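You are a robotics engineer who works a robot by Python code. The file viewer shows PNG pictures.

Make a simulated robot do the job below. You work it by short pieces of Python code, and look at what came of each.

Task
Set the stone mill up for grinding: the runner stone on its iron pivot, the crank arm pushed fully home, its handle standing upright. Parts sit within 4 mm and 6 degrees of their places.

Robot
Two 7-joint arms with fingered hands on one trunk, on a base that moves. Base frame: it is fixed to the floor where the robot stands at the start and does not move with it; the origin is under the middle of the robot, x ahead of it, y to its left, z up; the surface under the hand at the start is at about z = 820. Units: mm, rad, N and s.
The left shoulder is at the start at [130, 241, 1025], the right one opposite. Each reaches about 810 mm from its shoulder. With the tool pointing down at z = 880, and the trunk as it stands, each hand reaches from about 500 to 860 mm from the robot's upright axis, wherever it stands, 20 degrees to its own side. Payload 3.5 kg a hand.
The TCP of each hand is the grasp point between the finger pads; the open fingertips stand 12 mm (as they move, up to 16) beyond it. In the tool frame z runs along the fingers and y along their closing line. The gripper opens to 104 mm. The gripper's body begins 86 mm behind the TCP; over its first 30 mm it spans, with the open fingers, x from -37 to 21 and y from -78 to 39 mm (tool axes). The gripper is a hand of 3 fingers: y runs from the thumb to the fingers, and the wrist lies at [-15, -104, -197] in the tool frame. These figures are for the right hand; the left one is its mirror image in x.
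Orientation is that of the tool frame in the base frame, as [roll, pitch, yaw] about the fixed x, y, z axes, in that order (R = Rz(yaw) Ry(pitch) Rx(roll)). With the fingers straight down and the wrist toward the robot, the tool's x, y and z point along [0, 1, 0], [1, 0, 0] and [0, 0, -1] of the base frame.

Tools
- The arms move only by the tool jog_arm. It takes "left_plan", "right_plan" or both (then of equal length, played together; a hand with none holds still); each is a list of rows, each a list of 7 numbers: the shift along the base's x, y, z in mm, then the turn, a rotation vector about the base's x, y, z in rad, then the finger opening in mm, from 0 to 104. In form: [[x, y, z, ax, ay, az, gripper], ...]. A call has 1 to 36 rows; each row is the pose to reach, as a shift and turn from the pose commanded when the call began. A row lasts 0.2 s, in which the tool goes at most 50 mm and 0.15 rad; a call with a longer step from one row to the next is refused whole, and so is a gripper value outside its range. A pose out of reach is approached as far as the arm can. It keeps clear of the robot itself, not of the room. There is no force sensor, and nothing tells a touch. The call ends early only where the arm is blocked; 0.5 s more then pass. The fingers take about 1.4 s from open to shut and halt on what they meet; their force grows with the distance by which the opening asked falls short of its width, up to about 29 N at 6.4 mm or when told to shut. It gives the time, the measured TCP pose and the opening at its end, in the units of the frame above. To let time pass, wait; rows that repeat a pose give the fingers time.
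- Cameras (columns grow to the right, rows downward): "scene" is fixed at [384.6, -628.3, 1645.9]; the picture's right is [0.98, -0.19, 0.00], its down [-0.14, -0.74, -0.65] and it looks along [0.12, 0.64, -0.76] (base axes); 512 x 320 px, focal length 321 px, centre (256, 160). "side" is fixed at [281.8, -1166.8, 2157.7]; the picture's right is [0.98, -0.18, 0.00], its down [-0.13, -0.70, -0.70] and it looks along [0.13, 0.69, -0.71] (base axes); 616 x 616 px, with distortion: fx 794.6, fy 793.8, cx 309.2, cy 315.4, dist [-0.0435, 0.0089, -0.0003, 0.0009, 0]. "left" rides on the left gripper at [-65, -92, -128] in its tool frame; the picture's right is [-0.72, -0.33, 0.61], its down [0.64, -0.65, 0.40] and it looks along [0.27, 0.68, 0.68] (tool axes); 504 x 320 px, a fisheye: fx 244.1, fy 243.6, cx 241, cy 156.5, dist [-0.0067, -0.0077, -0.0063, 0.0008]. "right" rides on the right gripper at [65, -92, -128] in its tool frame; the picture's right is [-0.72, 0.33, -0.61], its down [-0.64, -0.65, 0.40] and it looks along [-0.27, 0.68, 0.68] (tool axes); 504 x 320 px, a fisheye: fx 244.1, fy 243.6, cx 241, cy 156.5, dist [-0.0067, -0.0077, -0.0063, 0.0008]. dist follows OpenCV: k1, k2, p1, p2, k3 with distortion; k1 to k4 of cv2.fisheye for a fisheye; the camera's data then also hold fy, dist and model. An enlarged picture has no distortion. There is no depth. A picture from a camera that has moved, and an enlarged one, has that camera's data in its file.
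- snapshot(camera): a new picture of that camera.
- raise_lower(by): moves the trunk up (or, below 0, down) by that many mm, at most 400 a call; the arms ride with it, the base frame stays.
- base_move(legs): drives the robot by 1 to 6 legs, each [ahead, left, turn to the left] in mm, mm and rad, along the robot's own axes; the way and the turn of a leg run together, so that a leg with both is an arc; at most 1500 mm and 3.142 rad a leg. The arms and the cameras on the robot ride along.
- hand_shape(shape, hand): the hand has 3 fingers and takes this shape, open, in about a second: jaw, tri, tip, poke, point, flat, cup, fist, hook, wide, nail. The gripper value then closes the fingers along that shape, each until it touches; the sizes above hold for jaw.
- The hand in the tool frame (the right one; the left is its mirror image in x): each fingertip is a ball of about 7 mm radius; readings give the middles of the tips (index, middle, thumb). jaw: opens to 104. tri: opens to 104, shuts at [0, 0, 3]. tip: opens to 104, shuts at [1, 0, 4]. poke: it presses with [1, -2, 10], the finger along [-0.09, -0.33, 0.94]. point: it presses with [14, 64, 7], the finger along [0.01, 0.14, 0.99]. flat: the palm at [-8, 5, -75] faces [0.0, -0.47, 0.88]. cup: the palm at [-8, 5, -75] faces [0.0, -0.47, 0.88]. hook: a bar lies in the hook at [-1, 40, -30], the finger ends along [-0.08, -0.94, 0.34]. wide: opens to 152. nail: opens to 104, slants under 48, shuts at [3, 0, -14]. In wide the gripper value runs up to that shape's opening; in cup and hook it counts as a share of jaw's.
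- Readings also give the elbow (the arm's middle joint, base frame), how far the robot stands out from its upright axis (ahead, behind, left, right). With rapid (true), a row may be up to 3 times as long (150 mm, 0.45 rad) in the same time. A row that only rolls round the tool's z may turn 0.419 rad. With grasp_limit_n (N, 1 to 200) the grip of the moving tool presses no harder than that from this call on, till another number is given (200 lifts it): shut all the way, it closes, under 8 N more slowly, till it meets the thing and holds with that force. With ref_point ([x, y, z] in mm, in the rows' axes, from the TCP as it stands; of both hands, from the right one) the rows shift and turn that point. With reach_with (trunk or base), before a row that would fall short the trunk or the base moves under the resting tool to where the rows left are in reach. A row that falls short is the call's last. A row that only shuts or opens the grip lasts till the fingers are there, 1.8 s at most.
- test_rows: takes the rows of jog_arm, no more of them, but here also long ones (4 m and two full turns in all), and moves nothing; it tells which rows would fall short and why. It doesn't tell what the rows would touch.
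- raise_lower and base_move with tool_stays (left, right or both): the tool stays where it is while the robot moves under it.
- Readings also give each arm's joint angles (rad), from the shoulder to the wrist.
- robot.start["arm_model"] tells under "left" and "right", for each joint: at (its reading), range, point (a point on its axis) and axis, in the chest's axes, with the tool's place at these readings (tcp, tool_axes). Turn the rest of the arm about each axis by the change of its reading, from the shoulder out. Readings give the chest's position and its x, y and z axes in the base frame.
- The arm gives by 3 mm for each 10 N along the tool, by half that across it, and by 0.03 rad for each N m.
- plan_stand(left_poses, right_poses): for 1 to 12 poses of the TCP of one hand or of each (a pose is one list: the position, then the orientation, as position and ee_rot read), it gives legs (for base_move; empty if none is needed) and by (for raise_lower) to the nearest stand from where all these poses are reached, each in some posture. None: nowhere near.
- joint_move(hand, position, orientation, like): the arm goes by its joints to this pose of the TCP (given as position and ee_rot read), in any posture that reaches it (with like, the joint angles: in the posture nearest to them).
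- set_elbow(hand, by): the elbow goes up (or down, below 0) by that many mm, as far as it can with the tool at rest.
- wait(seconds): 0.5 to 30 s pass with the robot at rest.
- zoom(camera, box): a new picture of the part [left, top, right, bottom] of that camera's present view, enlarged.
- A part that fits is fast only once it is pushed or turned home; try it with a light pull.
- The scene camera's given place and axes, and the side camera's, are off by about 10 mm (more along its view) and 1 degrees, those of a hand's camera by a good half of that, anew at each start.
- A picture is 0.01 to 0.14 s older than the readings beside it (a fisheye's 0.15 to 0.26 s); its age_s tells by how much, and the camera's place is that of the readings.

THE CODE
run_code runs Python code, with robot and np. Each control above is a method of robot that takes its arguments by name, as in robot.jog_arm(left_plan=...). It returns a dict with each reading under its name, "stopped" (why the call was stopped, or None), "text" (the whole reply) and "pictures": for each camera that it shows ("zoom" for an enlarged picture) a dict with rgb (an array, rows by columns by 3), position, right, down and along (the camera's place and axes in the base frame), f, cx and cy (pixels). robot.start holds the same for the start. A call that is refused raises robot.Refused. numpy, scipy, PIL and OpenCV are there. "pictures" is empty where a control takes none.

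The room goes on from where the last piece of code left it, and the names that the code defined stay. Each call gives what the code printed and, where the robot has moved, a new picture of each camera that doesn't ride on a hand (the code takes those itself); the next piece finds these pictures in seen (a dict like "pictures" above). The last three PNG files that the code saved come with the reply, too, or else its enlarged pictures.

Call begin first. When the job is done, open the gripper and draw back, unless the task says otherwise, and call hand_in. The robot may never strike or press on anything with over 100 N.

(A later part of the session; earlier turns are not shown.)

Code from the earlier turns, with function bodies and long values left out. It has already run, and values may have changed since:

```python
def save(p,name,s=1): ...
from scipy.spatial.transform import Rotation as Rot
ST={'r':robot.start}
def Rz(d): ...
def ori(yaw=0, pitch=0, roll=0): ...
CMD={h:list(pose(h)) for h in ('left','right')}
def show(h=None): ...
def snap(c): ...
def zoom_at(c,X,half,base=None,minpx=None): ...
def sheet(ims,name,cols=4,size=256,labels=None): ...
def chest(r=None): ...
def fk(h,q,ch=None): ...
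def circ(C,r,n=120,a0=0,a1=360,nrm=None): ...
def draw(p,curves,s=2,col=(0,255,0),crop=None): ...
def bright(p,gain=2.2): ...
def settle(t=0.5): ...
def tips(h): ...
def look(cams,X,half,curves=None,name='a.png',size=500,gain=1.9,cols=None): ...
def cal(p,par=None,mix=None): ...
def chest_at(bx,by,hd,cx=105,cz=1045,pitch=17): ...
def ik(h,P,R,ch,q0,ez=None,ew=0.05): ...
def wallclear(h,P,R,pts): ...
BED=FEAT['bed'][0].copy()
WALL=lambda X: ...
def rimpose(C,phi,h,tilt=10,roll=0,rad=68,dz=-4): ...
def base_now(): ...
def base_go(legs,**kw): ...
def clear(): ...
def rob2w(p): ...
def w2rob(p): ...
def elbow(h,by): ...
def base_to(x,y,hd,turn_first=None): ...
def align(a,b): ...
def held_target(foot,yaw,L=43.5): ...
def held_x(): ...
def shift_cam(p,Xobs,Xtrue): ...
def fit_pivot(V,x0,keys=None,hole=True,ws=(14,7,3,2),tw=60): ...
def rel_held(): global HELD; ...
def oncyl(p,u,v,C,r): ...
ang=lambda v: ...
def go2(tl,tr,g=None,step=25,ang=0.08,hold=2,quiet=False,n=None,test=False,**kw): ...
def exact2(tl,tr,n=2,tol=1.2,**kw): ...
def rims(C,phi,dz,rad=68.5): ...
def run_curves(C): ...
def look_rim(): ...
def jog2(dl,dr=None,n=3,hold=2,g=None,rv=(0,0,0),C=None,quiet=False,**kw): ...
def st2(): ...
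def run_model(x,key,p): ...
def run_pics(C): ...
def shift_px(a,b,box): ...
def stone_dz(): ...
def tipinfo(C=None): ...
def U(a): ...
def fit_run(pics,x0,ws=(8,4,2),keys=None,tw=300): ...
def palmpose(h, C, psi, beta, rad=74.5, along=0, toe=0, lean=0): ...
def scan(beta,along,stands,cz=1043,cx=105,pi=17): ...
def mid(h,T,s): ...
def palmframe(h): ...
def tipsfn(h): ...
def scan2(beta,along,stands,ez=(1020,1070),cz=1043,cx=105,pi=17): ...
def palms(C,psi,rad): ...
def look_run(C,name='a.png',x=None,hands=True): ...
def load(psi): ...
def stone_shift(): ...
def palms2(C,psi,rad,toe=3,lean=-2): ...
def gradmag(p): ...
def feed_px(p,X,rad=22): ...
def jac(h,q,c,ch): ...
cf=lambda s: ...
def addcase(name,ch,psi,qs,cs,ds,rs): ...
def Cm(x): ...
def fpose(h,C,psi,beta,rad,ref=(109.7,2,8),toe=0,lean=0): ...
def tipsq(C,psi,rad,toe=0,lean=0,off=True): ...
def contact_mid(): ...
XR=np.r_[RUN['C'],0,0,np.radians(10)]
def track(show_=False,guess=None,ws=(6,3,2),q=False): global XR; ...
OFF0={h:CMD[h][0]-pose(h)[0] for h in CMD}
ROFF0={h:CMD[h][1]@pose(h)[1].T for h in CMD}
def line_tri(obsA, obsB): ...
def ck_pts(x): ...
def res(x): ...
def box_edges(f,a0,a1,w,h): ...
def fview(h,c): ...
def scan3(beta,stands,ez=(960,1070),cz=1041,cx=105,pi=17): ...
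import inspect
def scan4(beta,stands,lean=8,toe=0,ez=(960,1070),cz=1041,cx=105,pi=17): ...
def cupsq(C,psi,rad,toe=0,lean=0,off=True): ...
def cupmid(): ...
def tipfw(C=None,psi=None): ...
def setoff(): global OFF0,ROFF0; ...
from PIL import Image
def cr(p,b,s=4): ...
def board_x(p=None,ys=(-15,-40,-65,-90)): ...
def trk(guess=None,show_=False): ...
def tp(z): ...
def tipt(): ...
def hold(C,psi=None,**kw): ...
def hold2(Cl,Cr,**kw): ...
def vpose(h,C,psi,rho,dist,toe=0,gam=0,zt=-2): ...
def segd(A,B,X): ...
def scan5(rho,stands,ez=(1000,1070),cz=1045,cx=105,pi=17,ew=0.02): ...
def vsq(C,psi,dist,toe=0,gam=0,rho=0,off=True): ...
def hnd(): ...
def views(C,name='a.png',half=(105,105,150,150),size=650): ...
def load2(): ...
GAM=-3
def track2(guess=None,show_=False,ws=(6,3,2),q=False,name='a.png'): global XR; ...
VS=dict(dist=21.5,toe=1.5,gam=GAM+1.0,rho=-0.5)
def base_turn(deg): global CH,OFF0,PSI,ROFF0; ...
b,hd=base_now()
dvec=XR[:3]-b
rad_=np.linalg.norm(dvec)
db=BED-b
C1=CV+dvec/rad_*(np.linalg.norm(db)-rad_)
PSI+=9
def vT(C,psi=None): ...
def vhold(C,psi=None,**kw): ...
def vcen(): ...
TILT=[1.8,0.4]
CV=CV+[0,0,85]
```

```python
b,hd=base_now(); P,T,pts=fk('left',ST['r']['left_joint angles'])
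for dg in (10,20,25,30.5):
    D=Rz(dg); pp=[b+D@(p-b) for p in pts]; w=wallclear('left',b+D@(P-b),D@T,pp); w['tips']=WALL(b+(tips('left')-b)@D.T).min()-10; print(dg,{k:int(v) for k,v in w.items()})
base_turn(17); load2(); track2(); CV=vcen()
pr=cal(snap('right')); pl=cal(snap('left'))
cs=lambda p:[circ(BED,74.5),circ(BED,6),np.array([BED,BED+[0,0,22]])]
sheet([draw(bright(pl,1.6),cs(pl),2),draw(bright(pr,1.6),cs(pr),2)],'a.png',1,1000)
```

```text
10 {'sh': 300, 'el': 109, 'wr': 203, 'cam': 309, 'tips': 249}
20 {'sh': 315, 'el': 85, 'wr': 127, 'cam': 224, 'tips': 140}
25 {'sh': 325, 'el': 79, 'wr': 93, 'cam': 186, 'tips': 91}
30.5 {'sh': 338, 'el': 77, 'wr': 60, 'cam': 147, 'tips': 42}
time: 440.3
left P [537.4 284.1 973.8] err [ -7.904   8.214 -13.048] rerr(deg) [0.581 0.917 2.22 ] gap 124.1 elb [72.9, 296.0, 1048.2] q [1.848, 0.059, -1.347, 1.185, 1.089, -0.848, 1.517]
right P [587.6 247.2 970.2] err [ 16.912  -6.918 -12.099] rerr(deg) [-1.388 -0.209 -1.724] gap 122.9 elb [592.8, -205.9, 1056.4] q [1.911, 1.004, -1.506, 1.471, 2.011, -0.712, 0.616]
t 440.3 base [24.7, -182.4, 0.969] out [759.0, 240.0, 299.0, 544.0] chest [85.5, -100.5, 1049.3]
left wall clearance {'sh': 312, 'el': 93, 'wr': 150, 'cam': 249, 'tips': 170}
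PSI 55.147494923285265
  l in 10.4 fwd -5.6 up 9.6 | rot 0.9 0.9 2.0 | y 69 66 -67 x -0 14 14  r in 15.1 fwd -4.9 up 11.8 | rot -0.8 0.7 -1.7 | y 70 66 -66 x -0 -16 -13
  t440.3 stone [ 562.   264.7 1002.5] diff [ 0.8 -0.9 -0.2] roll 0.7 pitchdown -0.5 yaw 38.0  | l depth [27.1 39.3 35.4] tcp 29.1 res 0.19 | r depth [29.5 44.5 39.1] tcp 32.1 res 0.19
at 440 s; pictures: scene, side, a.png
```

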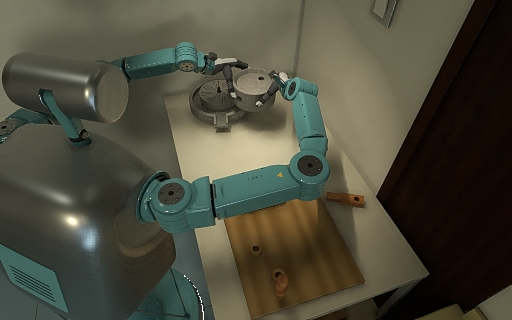

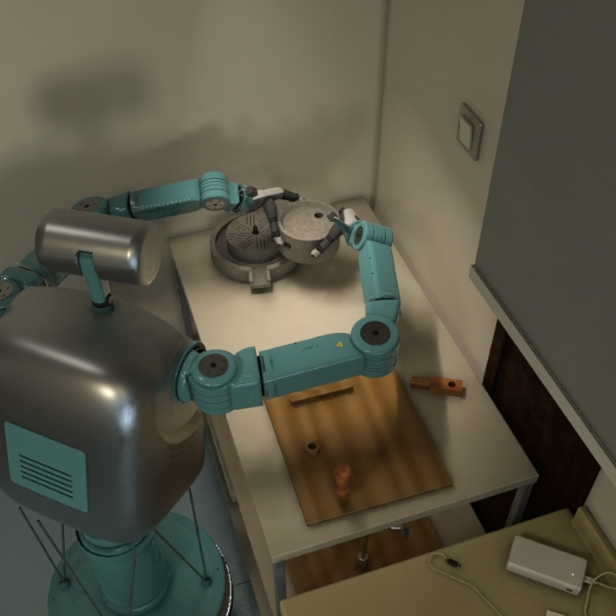

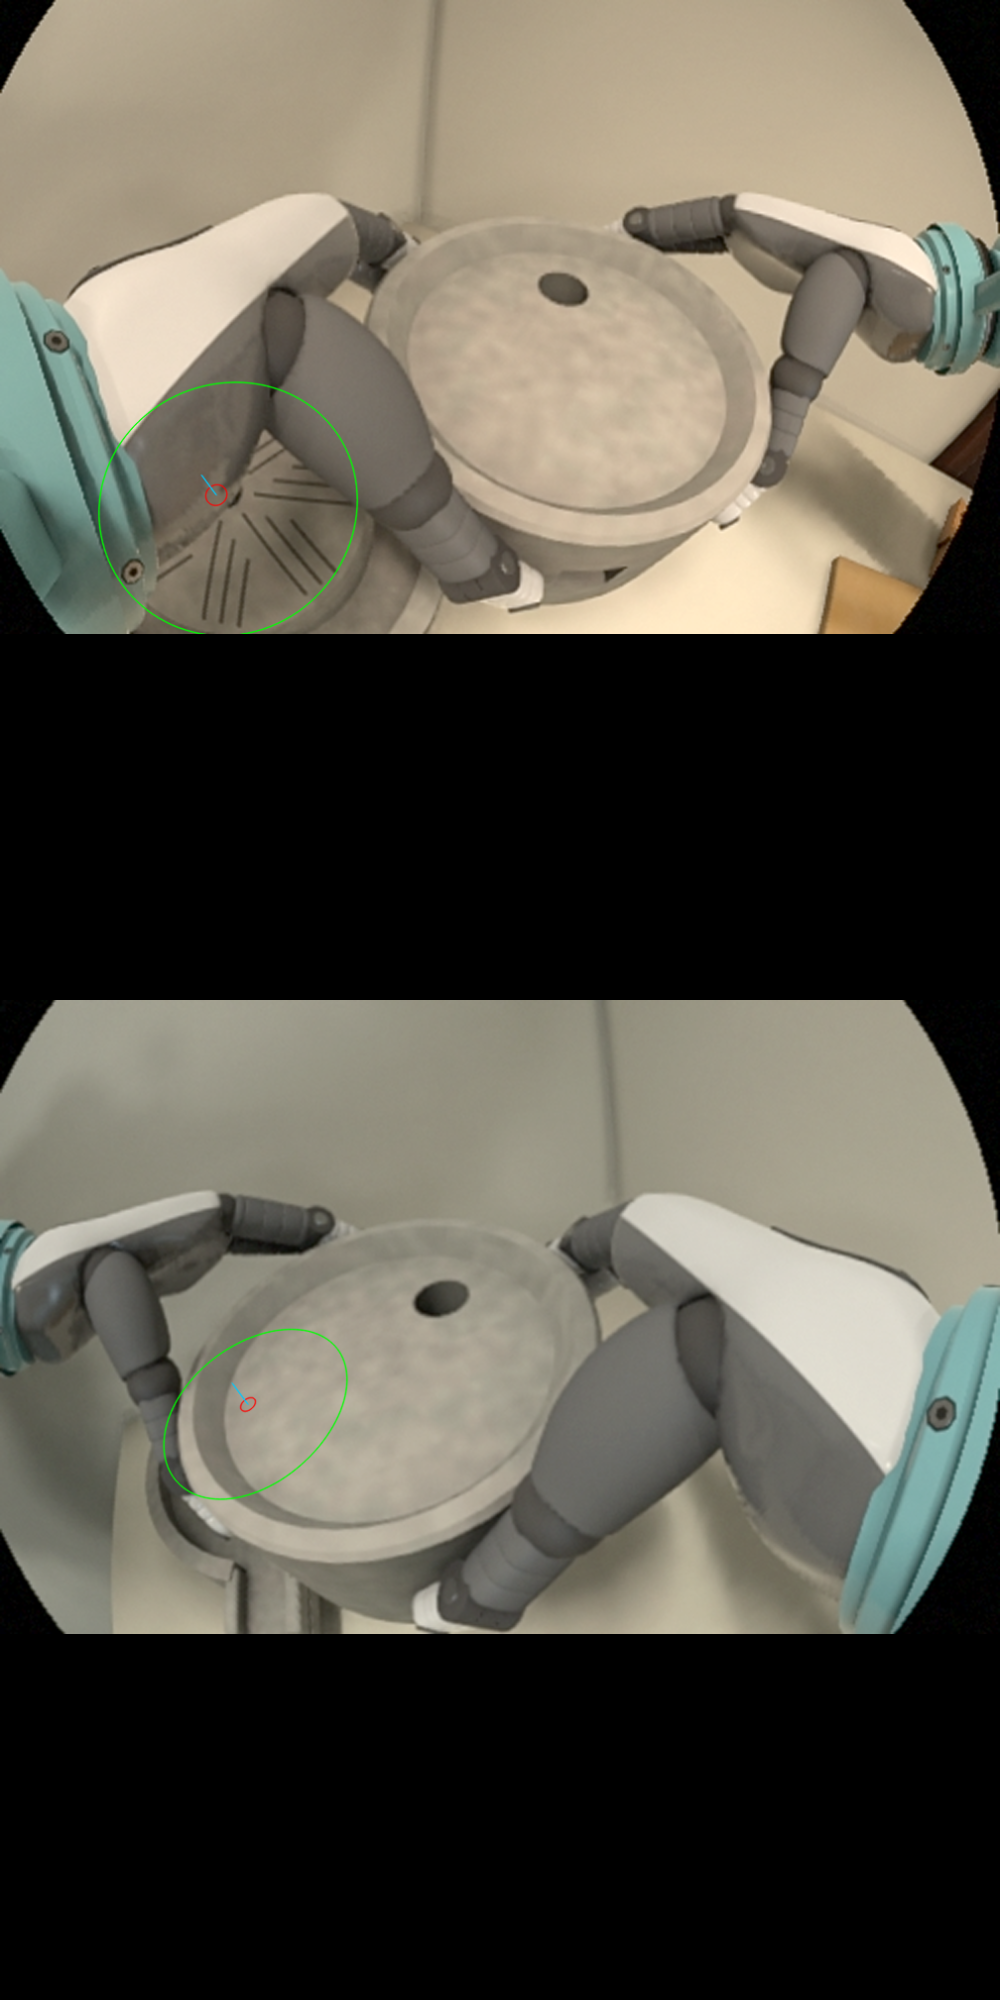

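```python
settle(0.5); track2()
def cs(p): return [circ(BED,74.5),circ(BED,6),np.array([BED,BED+[0,0,22]])]+[run_model(XR,k,p) for k in [('in',0,360),('floor',0,360),('feed',0,1)]]
look(['scene','side'],(BED+XR[:3])/2,160,cs,'a.png',800)
pl=cal(zoom_at('left',BED,85,cal(snap('left'))))
save(draw(bright(pl,1.8),cs(pl),2),'b.png')
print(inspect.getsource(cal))
```

```text
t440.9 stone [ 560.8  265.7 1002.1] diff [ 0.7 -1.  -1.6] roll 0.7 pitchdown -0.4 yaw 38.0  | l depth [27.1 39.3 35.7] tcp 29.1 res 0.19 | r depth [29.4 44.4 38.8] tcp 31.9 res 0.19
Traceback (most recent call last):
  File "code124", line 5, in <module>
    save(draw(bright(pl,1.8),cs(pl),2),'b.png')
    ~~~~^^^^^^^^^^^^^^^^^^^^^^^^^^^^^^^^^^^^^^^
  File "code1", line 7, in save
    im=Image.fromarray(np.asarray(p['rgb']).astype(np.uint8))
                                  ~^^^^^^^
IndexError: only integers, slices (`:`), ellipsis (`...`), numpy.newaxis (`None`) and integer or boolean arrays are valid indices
at 441 s; pictures: scene, side, a.png
```

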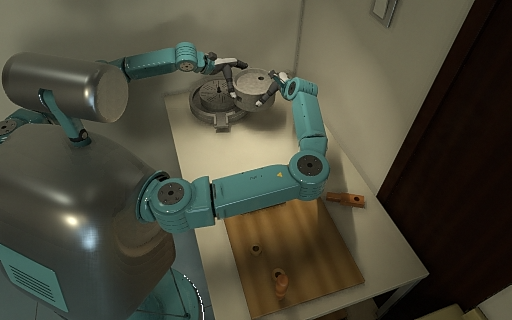

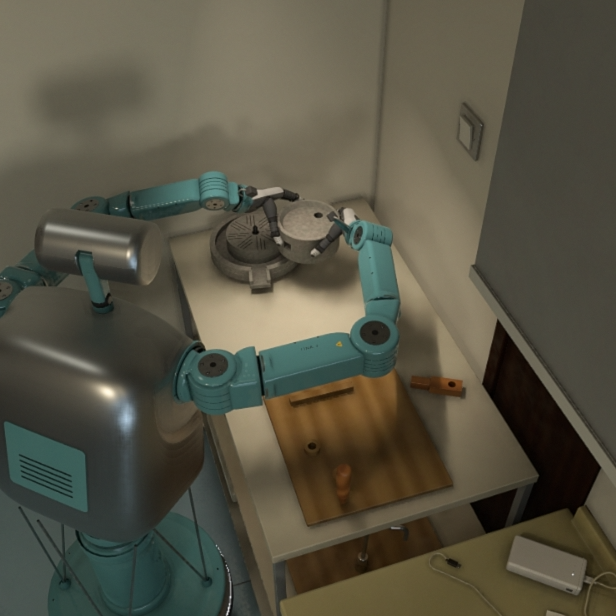

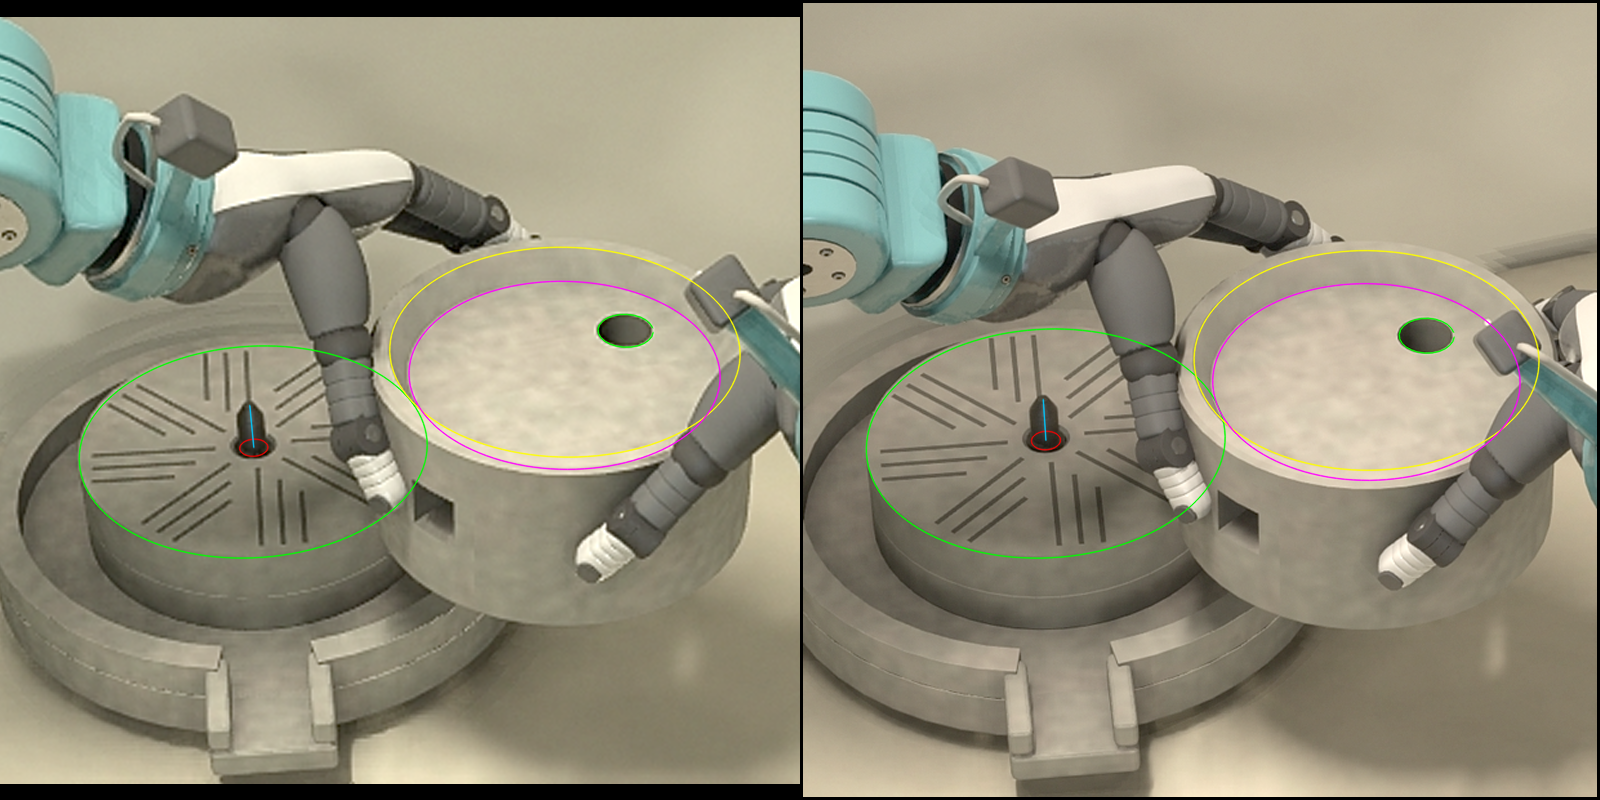

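```python
sheet([draw(bright(pl,1.8),cs(pl),2)],'b.png',1,800)
b,hd=base_now(); dth=ang(BED-b)-ang(XR[:3]-b); print(dth)
base_turn(dth); settle(0.5); load2(); track2(); CV=vcen()
def botc(): 
    a=Rot.from_rotvec([XR[3],XR[4],0]).apply([0,0,1.]); return XR[:3]-76*a
print('bottom centre - bed',botc()-BED)
def cs(p): return [circ(BED,74.5)]+[run_model(XR,k,p) for k in [('in',0,360),('floor',0,360),('feed',0,1)]]
look(['scene','side'],BED+[0,0,50],130,cs,'a.png',800)
```

```text
13.027353172089775
time: 442.2
left P [419.8 386.9 974.4] err [-10.962   6.766 -14.048] rerr(deg) [0.263 1.189 2.224] gap 124.1 elb [-30.7, 296.2, 1048.7] q [1.848, 0.059, -1.347, 1.185, 1.089, -0.85, 1.517]
right P [477.3 361.3 971. ] err [ 16.9    -2.15  -11.599] rerr(deg) [-1.307 -0.511 -1.552] gap 122.9 elb [584.3, -76.0, 1055.6] q [1.911, 1.004, -1.504, 1.471, 2.011, -0.712, 0.616]
t 442.2 base [22.8, -184.0, 1.193] out [759.0, 240.0, 299.0, 544.0] chest [64.0, -88.8, 1050.1]
left wall clearance {'sh': 339, 'el': 79, 'wr': 65, 'cam': 153, 'tips': 47}
PSI 67.86715797518954
  l in 13.2 fwd -5.1 up 12.1 | rot 1.1 1.1 2.1 | y 69 66 -66 x -0 14 14  r in 12.3 fwd -5.0 up 10.7 | rot -0.9 0.5 -1.6 | y 70 66 -66 x -0 -16 -13
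  t442.7 stone [ 446.9  373.3 1002.5] diff [ 0.9  0.  -2.6] roll 0.8 pitchdown -0.5 yaw 50.8  | l depth [27.  39.3 35.1] tcp 28.9 res 0.17 | r depth [29.5 44.5 38.7] tcp 31.9 res 0.18
bottom centre - bed [ 0.242 -0.498 35.417]
at 443 s; pictures: scene, side, b.png, a.png
```

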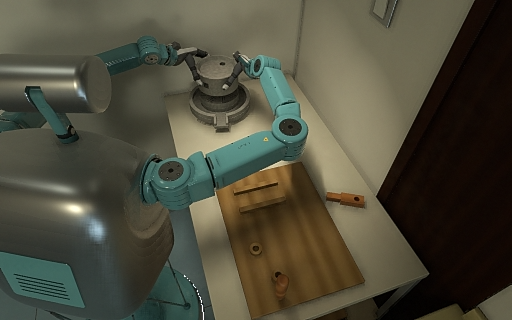

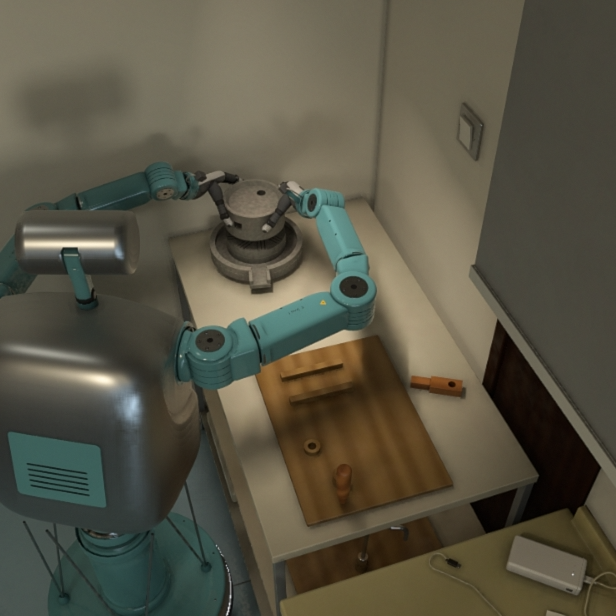

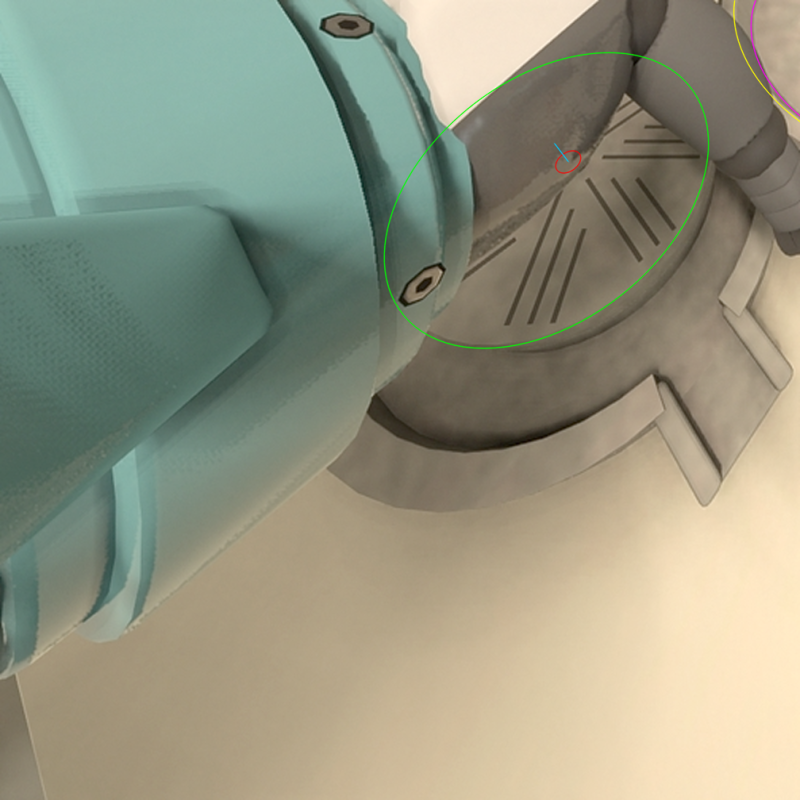

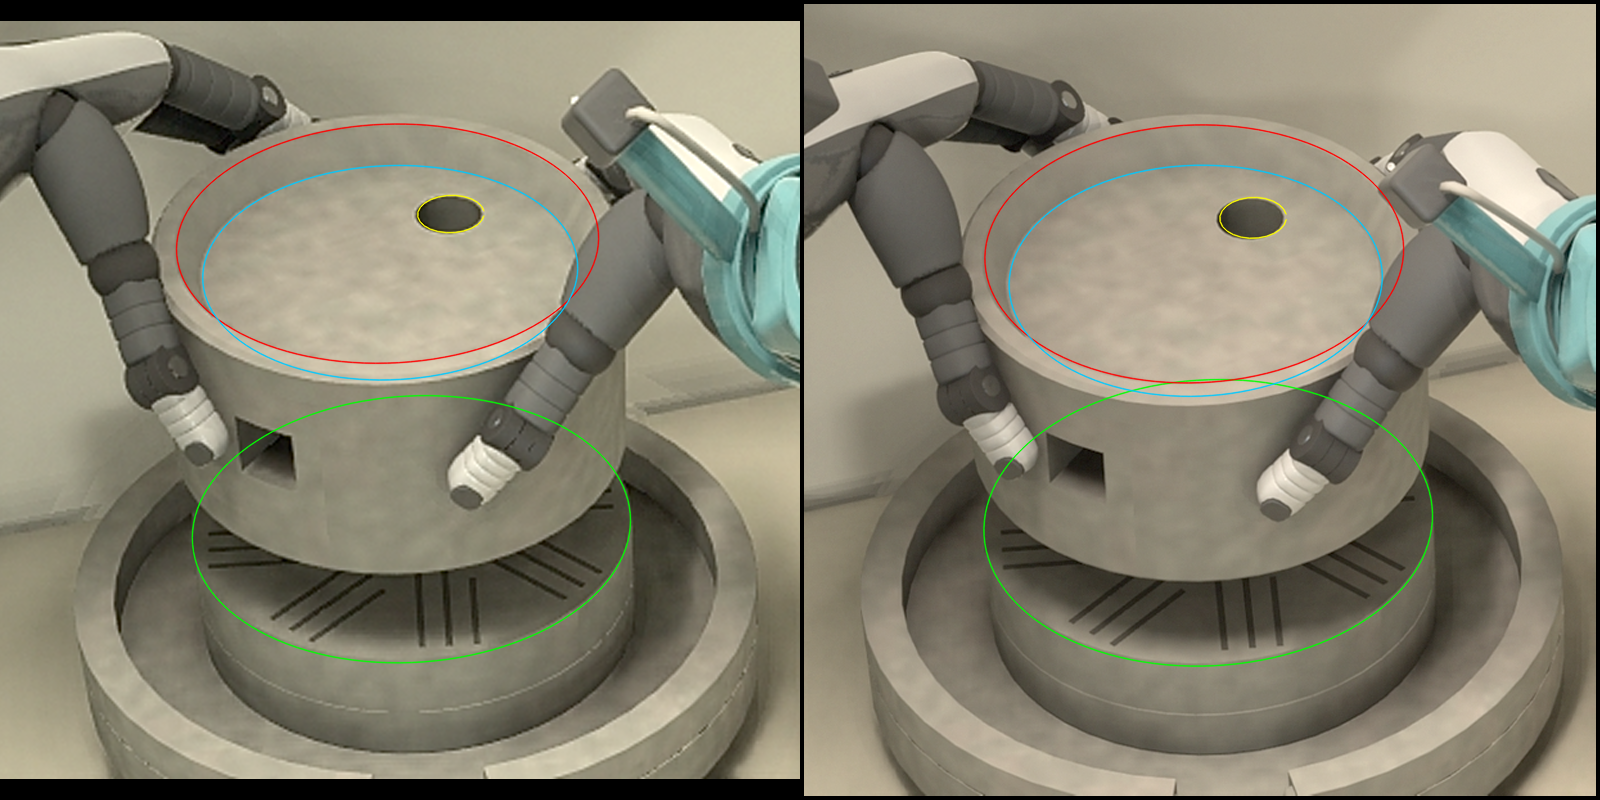

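```python
ims=[]
for h in ('left','right'):
    p=snap(h)
    for mix in (0.7,1.0):
        q=cal(p,mix=mix)
        ims.append(draw(bright(q,1.8),[circ(BED,74.5),circ(BED+[0,0,866-891.1],115)]+[run_model(XR,k,q) for k in [('in',0,360),('feed',0,1)]],2))
Image.fromarray(np.vstack([np.hstack(ims[:2]),np.hstack(ims[2:])])).save('a.png')
```

```text
at 443 s; pictures: none, as the robot has not moved
```

```python
sheet(ims,'c.png',2,900)
```

```text
at 443 s; pictures: c.png
```

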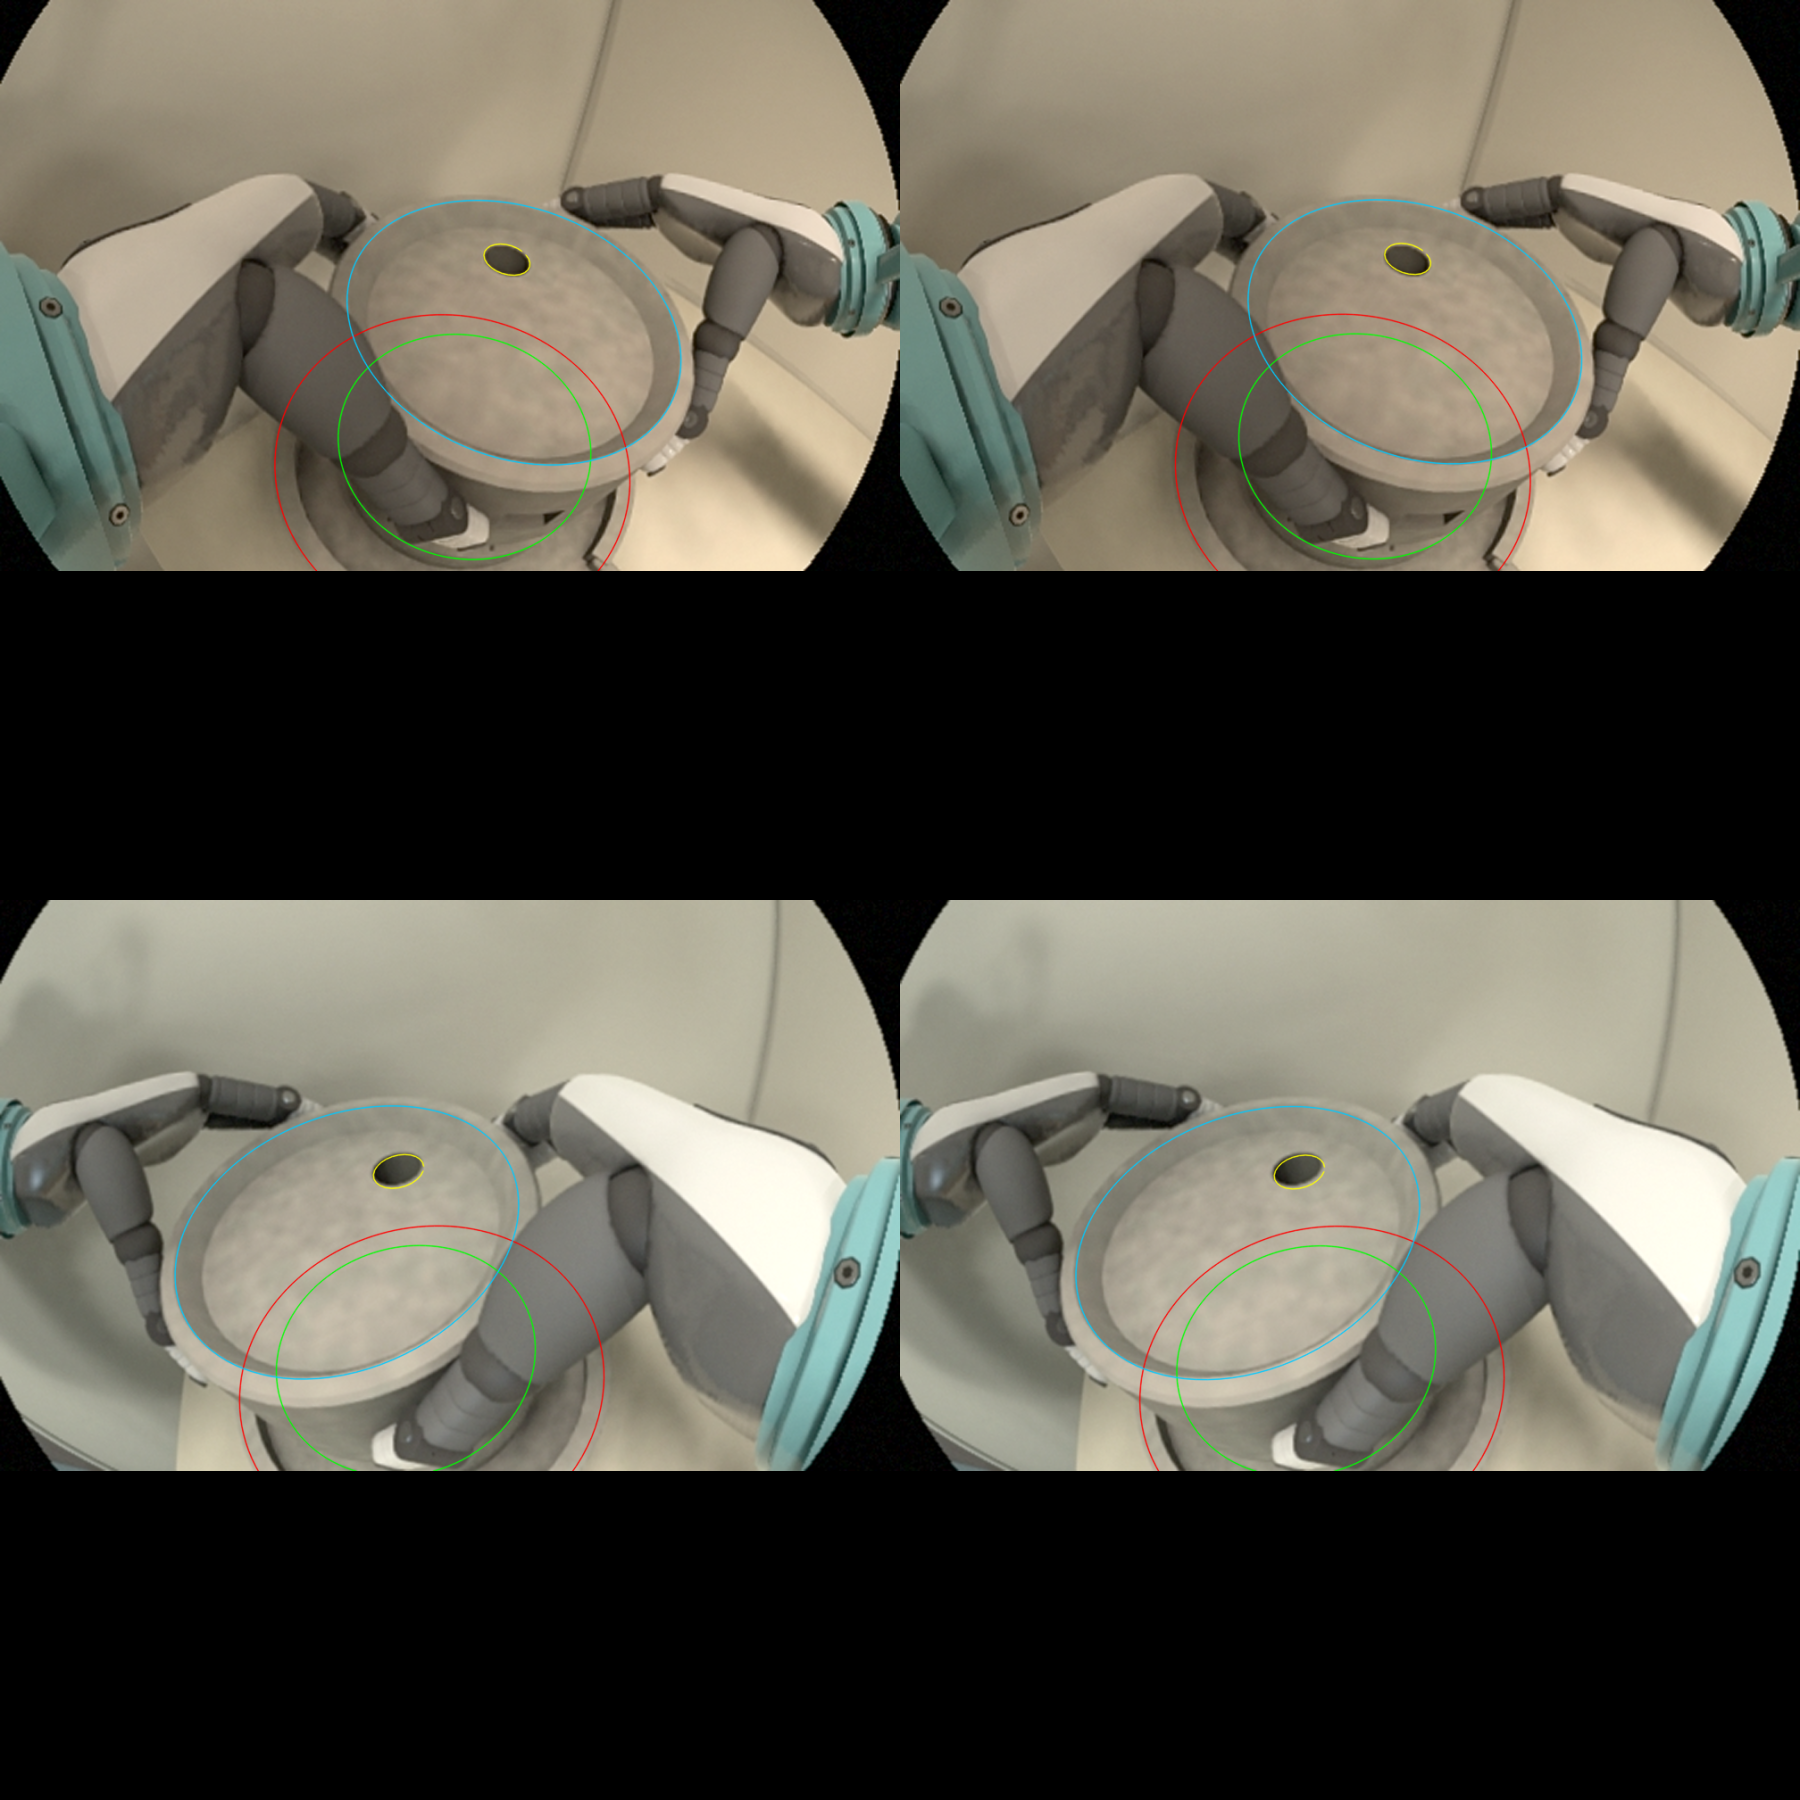

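```python
def lower_to(gap,n=3,corr=0.7,tcorr=0.6):
    global CV
    e=botc()-BED; tl=np.degrees(XR[3:5])
    TILT[0]-=tcorr*tl@U(PSI)[:2]; TILT[1]-=tcorr*tl@U(PSI+90)[:2]
    CV=CV+np.array([-corr*e[0],-corr*e[1],gap-e[2]])
    vhold(CV,n=n,hold=1); load2(); track2(); print('   bottom centre - bed',np.round(botc()-BED,1),'TILT',np.round(TILT,1))
lower_to(26)
lower_to(19,n=2)
look(['scene','side'],BED+[0,0,50],130,cs,'a.png',800)
```

```text
l in 13.3 fwd -7.4 up 11.3 | rot 0.9 0.7 2.2 | y 69 66 -67 x -0 14 14  r in 12.8 fwd -4.8 up 11.5 | rot -0.9 0.5 -1.3 | y 70 66 -66 x -0 -16 -13
  t443.6 stone [446.8 374.8 993. ] diff [ 1.1  1.1 -1.4] roll -0.4 pitchdown -0.4 yaw 51.1  | l depth [27.1 39.4 35.2] tcp 29.0 res 0.17 | r depth [29.3 44.4 38.7] tcp 31.7 res 0.20
   bottom centre - bed [ 1.6  0.3 25.9] TILT [1.3 0.7]
  l in 15.1 fwd -6.5 up 10.6 | rot 1.1 0.9 2.0 | y 69 66 -67 x -0 14 14  r in 11.7 fwd -5.7 up 11.8 | rot -0.7 0.8 -1.4 | y 70 66 -66 x -0 -16 -13
  t444.4 stone [444.6 375.4 986.4] diff [-0.3 -0.4 -0.5] roll -0.0 pitchdown 0.1 yaw 50.8  | l depth [27.  39.2 35.3] tcp 29.0 res 0.15 | r depth [29.2 44.3 38.6] tcp 31.6 res 0.20
   bottom centre - bed [-1.4  0.4 19.2] TILT [1.5 1. ]
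at 444 s; pictures: scene, side, a.png
```

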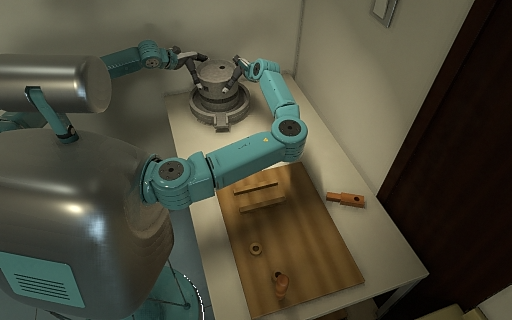

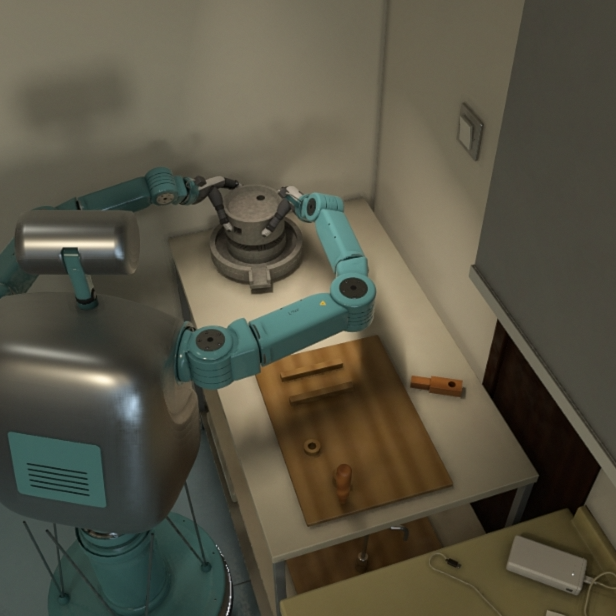

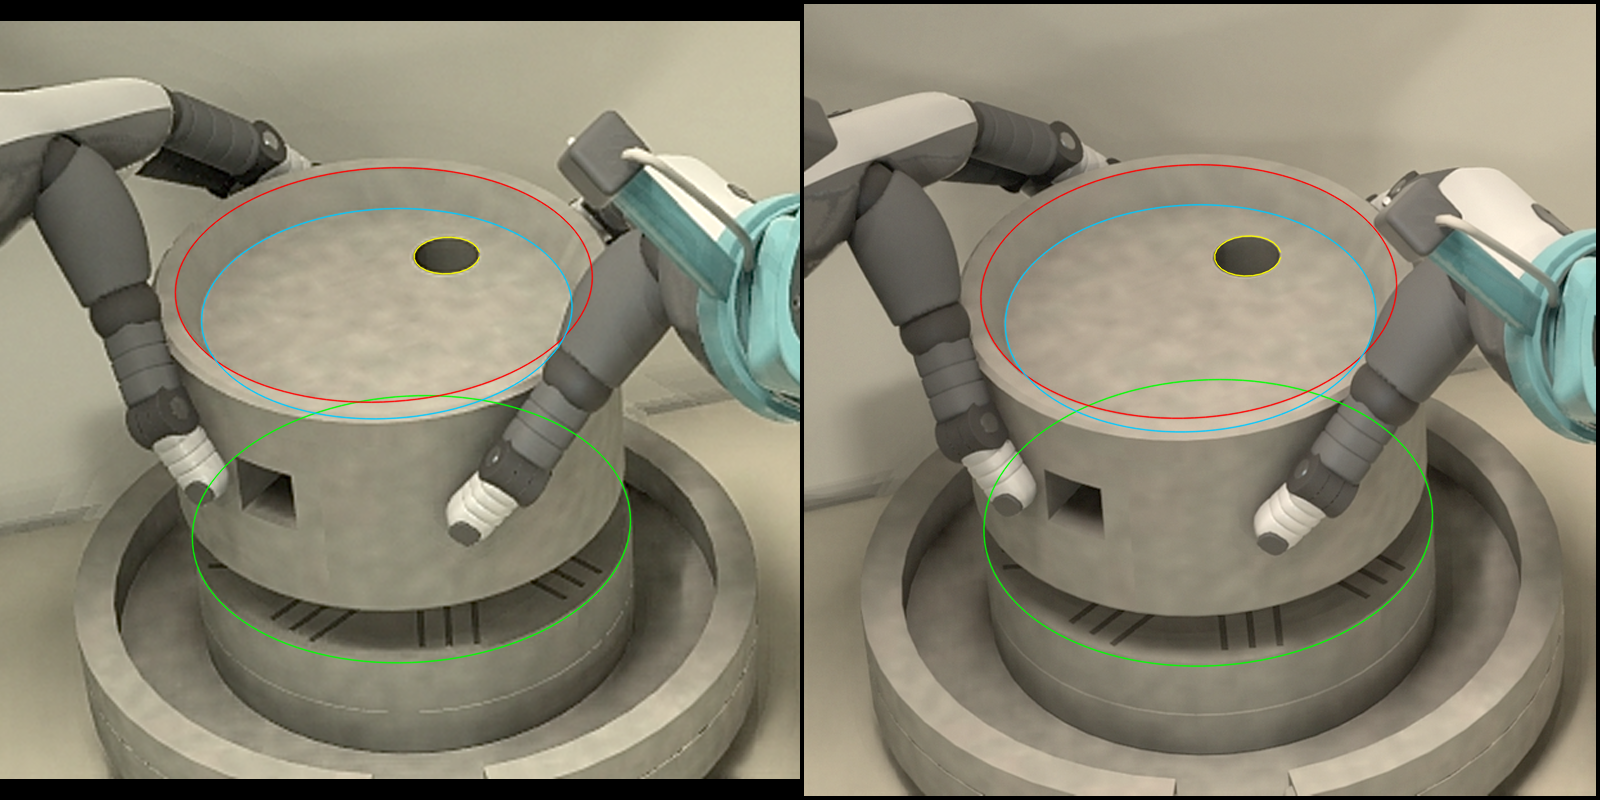

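```python
lower_to(13,n=2,corr=0.5)
lower_to(5,n=3,corr=0.3)
look(['scene','side'],BED+[0,0,50],130,cs,'a.png',800)
def scan6(h,P,bx,by,hd,yaws,cz=1045,pitch=0):
    ch=chest_at(bx,by,hd,105,cz,17); s='%s base %d %d hd%d:'%(h,bx,by,hd)
    for yw in yaws:
        R=ori(yw,pitch); best=None
        for ez in (1000,1080,1160):
            q_,e,pts,m=ik(h,P,R,ch,np.array([2.2,0.6,-1.1,1.5,1.4,-1.6,0.9]),ez,0.02); w=wallclear(h,P,R,pts)
            sc=m-e
            if best is None or sc>best[0]: best=(sc,e,m,pts[3][2],min(w['el'],w['wr'],w['cam']))
        s+=' | %d: e%.0f m%.2f ez%d w%d'%(yw,*best[1:])
    print(s)
for S in (231,250,270,290):
    P=BED+110*U(S); P[2]=934
    for st in ((23,-185,30),(23,-100,15),(0,0,10),(23,-185,50)):
        print(S,end=' '); scan6('right',P,*st,[S+90-360,S-90])
```

```text
l in 14.5 fwd -6.7 up 8.9 | rot 1.1 0.8 2.1 | y 69 66 -67 x -0 14 14  r in 12.7 fwd -6.1 up 11.6 | rot -0.7 0.8 -1.3 | y 70 66 -66 x -0 -16 -13
  t445.3 stone [446.5 374.9 981.1] diff [-1.1 -0.3 -0. ] roll 0.6 pitchdown -0.0 yaw 51.0  | l depth [27.  39.2 35.2] tcp 28.9 res 0.18 | r depth [29.2 44.3 38.5] tcp 31.7 res 0.18
   bottom centre - bed [-0.2  0.4 14. ] TILT [1.5 0.9]
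  l in 14.5 fwd -4.6 up 10.3 | rot 1.1 0.8 2.1 | y 69 66 -67 x -0 14 14  r in 13.1 fwd -4.8 up 11.4 | rot -0.8 0.5 -1.4 | y 70 66 -66 x -0 -16 -13
  t446.3 stone [445.5 373.2 971.6] diff [-1.7 -0.6 -0.7] roll -0.2 pitchdown -0.1 yaw 50.9  | l depth [26.9 39.2 35.3] tcp 29.0 res 0.19 | r depth [29.2 44.3 38.5] tcp 31.6 res 0.19
   bottom centre - bed [-0.2 -1.5  4.4] TILT [1.2 0.9]
231 right base 23 -185 hd30: | -39: e128 m0.00 ez1114 w75 | 141: e32 m0.00 ez1089 w226
231 right base 23 -100 hd15: | -39: e143 m0.00 ez1145 w75 | 141: e44 m0.00 ez1098 w239
231 right base 0 0 hd10: | -39: e86 m0.00 ez1151 w75 | 141: e0 m0.02 ez1080 w192
231 right base 23 -185 hd50: | -39: e22 m0.00 ez1122 w75 | 141: e0 m0.61 ez1079 w192
250 right base 23 -185 hd30: | -20: e84 m0.00 ez1110 w108 | 160: e52 m0.00 ez1087 w246
250 right base 23 -100 hd15: | -20: e99 m0.00 ez1136 w108 | 160: e62 m0.00 ez1094 w257
250 right base 0 0 hd10: | -20: e42 m0.00 ez1142 w108 | 160: e19 m0.00 ez1096 w211
250 right base 23 -185 hd50: | -20: e0 m0.11 ez1159 w108 | 160: e0 m0.51 ez1079 w192
270 right base 23 -185 hd30: | 0: e43 m0.00 ez1104 w143 | 180: e86 m0.00 ez1086 w264
270 right base 23 -100 hd15: | 0: e58 m0.00 ez1123 w143 | 180: e95 m0.00 ez1093 w275
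270 right base 0 0 hd10: | 0: e2 m0.00 ez1130 w143 | 180: e54 m0.00 ez1094 w230
270 right base 23 -185 hd50: | 0: e0 m0.30 ez1159 w143 | 180: e9 m0.12 ez1086 w187
290 right base 23 -185 hd30: | 20: e16 m0.00 ez1098 w174 | 200: e127 m0.00 ez1087 w260
290 right base 23 -100 hd15: | 20: e30 m0.00 ez1112 w174 | 200: e290 m0.00 ez1084 w260
290 right base 0 0 hd10: | 20: e0 m0.10 ez1160 w174 | 200: e242 m0.00 ez1095 w260
290 right base 23 -185 hd50: | 20: e0 m0.52 ez1159 w174 | 200: e50 m0.01 ez1087 w195
at 446 s; pictures: scene, side, a.png
```

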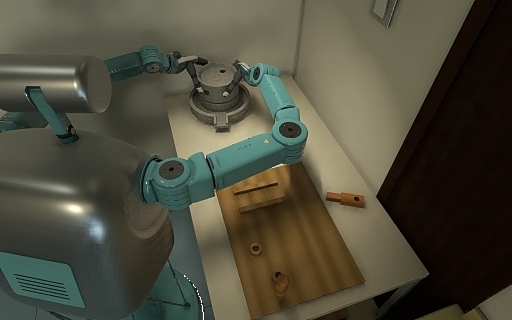

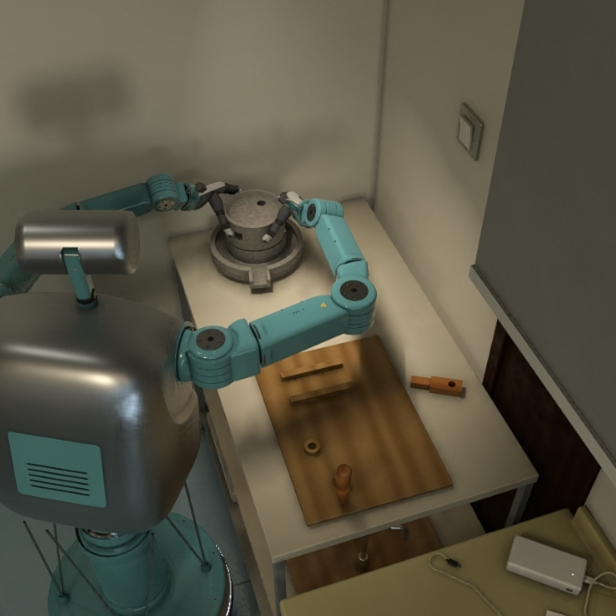

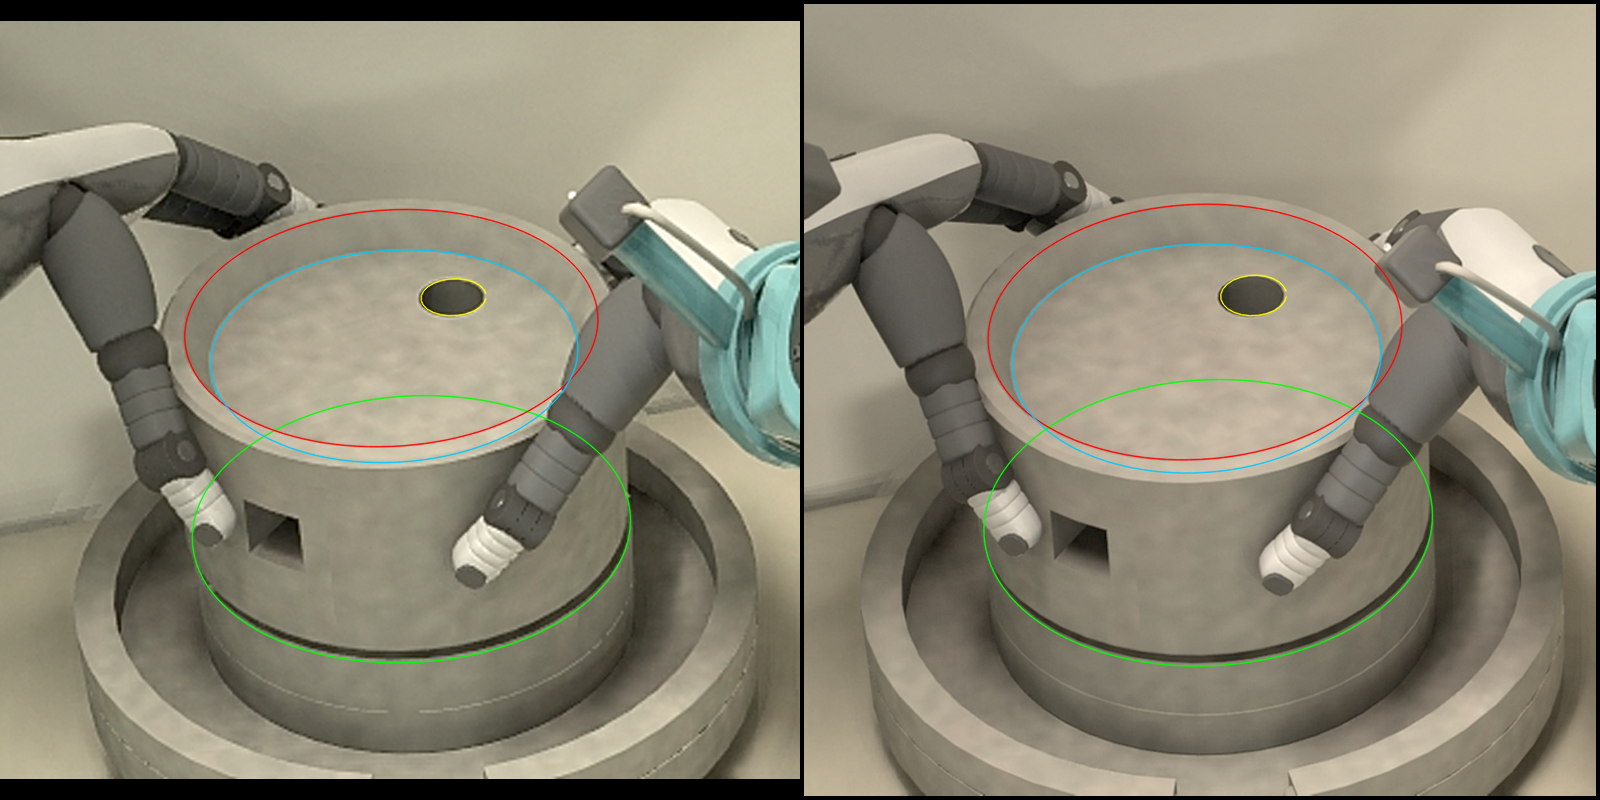

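```python
for dp in (12,18,24):
    r=go2(*vT(CV,PSI+dp),test=True,quiet=True)
    for h,(P,R) in zip(('left','right'),vT(CV,PSI+dp)):
        q_,e,pts,m=ik(h,P,R,chest(),np.array(ST['r'][h+'_joint angles'])); print(dp,h,'e%.1f m%.2f'%(e,m),np.round(q_,2),np.round(pts[3]),{k:int(v) for k,v in wallclear(h,P,R,pts).items()} if h=='left' else '')
for S in (231,250,270):
    P=BED+110*U(S); P[2]=934
    for st in ((23,-185,60),(50,-100,45),(50,-100,55),(40,0,35),(40,0,45)):
        print(S,end=' '); scan6('right',P,*st,[S+90-360])
```

```text
every row is in reach
left fingertips at the last pose, as now bent (base frame): [[435.0, 440.0, 955.0], [426.0, 439.0, 941.0], [398.0, 309.0, 945.0]]
right fingertips at the last pose, as now bent (base frame): [[477.0, 436.0, 955.0], [483.0, 431.0, 940.0], [466.0, 300.0, 944.0]]
12 left e0.0 m0.42 [ 1.8   0.02 -1.36  1.28  0.8  -0.96  1.87] [ -22.  291. 1031.] {'sh': 338, 'el': 84, 'wr': 98, 'cam': 175}
12 right e0.0 m0.65 [ 1.78  0.88 -1.36  1.24  2.22 -0.91  0.22] [ 572.  -37. 1033.] 
every row is in reach
left fingertips at the last pose, as now bent (base frame): [[427.0, 439.0, 955.0], [419.0, 437.0, 941.0], [404.0, 305.0, 945.0]]
right fingertips at the last pose, as now bent (base frame): [[470.0, 439.0, 955.0], [477.0, 435.0, 940.0], [473.0, 303.0, 944.0]]
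18 left e0.0 m0.39 [ 1.8  -0.01 -1.37  1.31  0.7  -1.06  2.02] [ -14.  288. 1032.] {'sh': 338, 'el': 89, 'wr': 114, 'cam': 185}
18 right e0.0 m0.59 [ 1.77  0.79 -1.31  1.08  2.27 -1.05  0.07] [ 561.  -15. 1031.] 
every row is in reach
left fingertips at the last pose, as now bent (base frame): [[420.0, 437.0, 955.0], [412.0, 434.0, 942.0], [411.0, 301.0, 945.0]]
right fingertips at the last pose, as now bent (base frame): [[463.0, 441.0, 955.0], [470.0, 438.0, 940.0], [480.0, 306.0, 944.0]]
24 left e0.0 m0.36 [ 1.81 -0.05 -1.38  1.32  0.63 -1.16  2.14] [  -4.  282. 1034.] {'sh': 338, 'el': 95, 'wr': 130, 'cam': 194}
24 right e0.0 m0.55 [ 1.78  0.69 -1.28  0.88  2.31 -1.21 -0.07] [ 545.   11. 1032.] 
231 right base 23 -185 hd60: | -39: e0 m0.07 ez1159 w75
231 right base 50 -100 hd45: | -39: e0 m0.02 ez1159 w75
231 right base 50 -100 hd55: | -39: e0 m0.00 ez1169 w75
231 right base 40 0 hd35: | -39: e0 m0.00 ez1168 w75
231 right base 40 0 hd45: | -39: e0 m0.00 ez1190 w75
250 right base 23 -185 hd60: | -20: e0 m0.08 ez1159 w108
250 right base 50 -100 hd45: | -20: e0 m0.05 ez1160 w108
250 right base 50 -100 hd55: | -20: e0 m0.00 ez1162 w108
250 right base 40 0 hd35: | -20: e0 m0.01 ez1160 w108
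250 right base 40 0 hd45: | -20: e0 m0.00 ez1168 w108
270 right base 23 -185 hd60: | 0: e0 m0.21 ez1159 w143
270 right base 50 -100 hd45: | 0: e0 m0.17 ez1160 w143
270 right base 50 -100 hd55: | 0: e0 m0.10 ez1159 w143
270 right base 40 0 hd35: | 0: e0 m0.14 ez1159 w143
270 right base 40 0 hd45: | 0: e0 m0.08 ez1160 w143
at 446 s; pictures: scene, side
```

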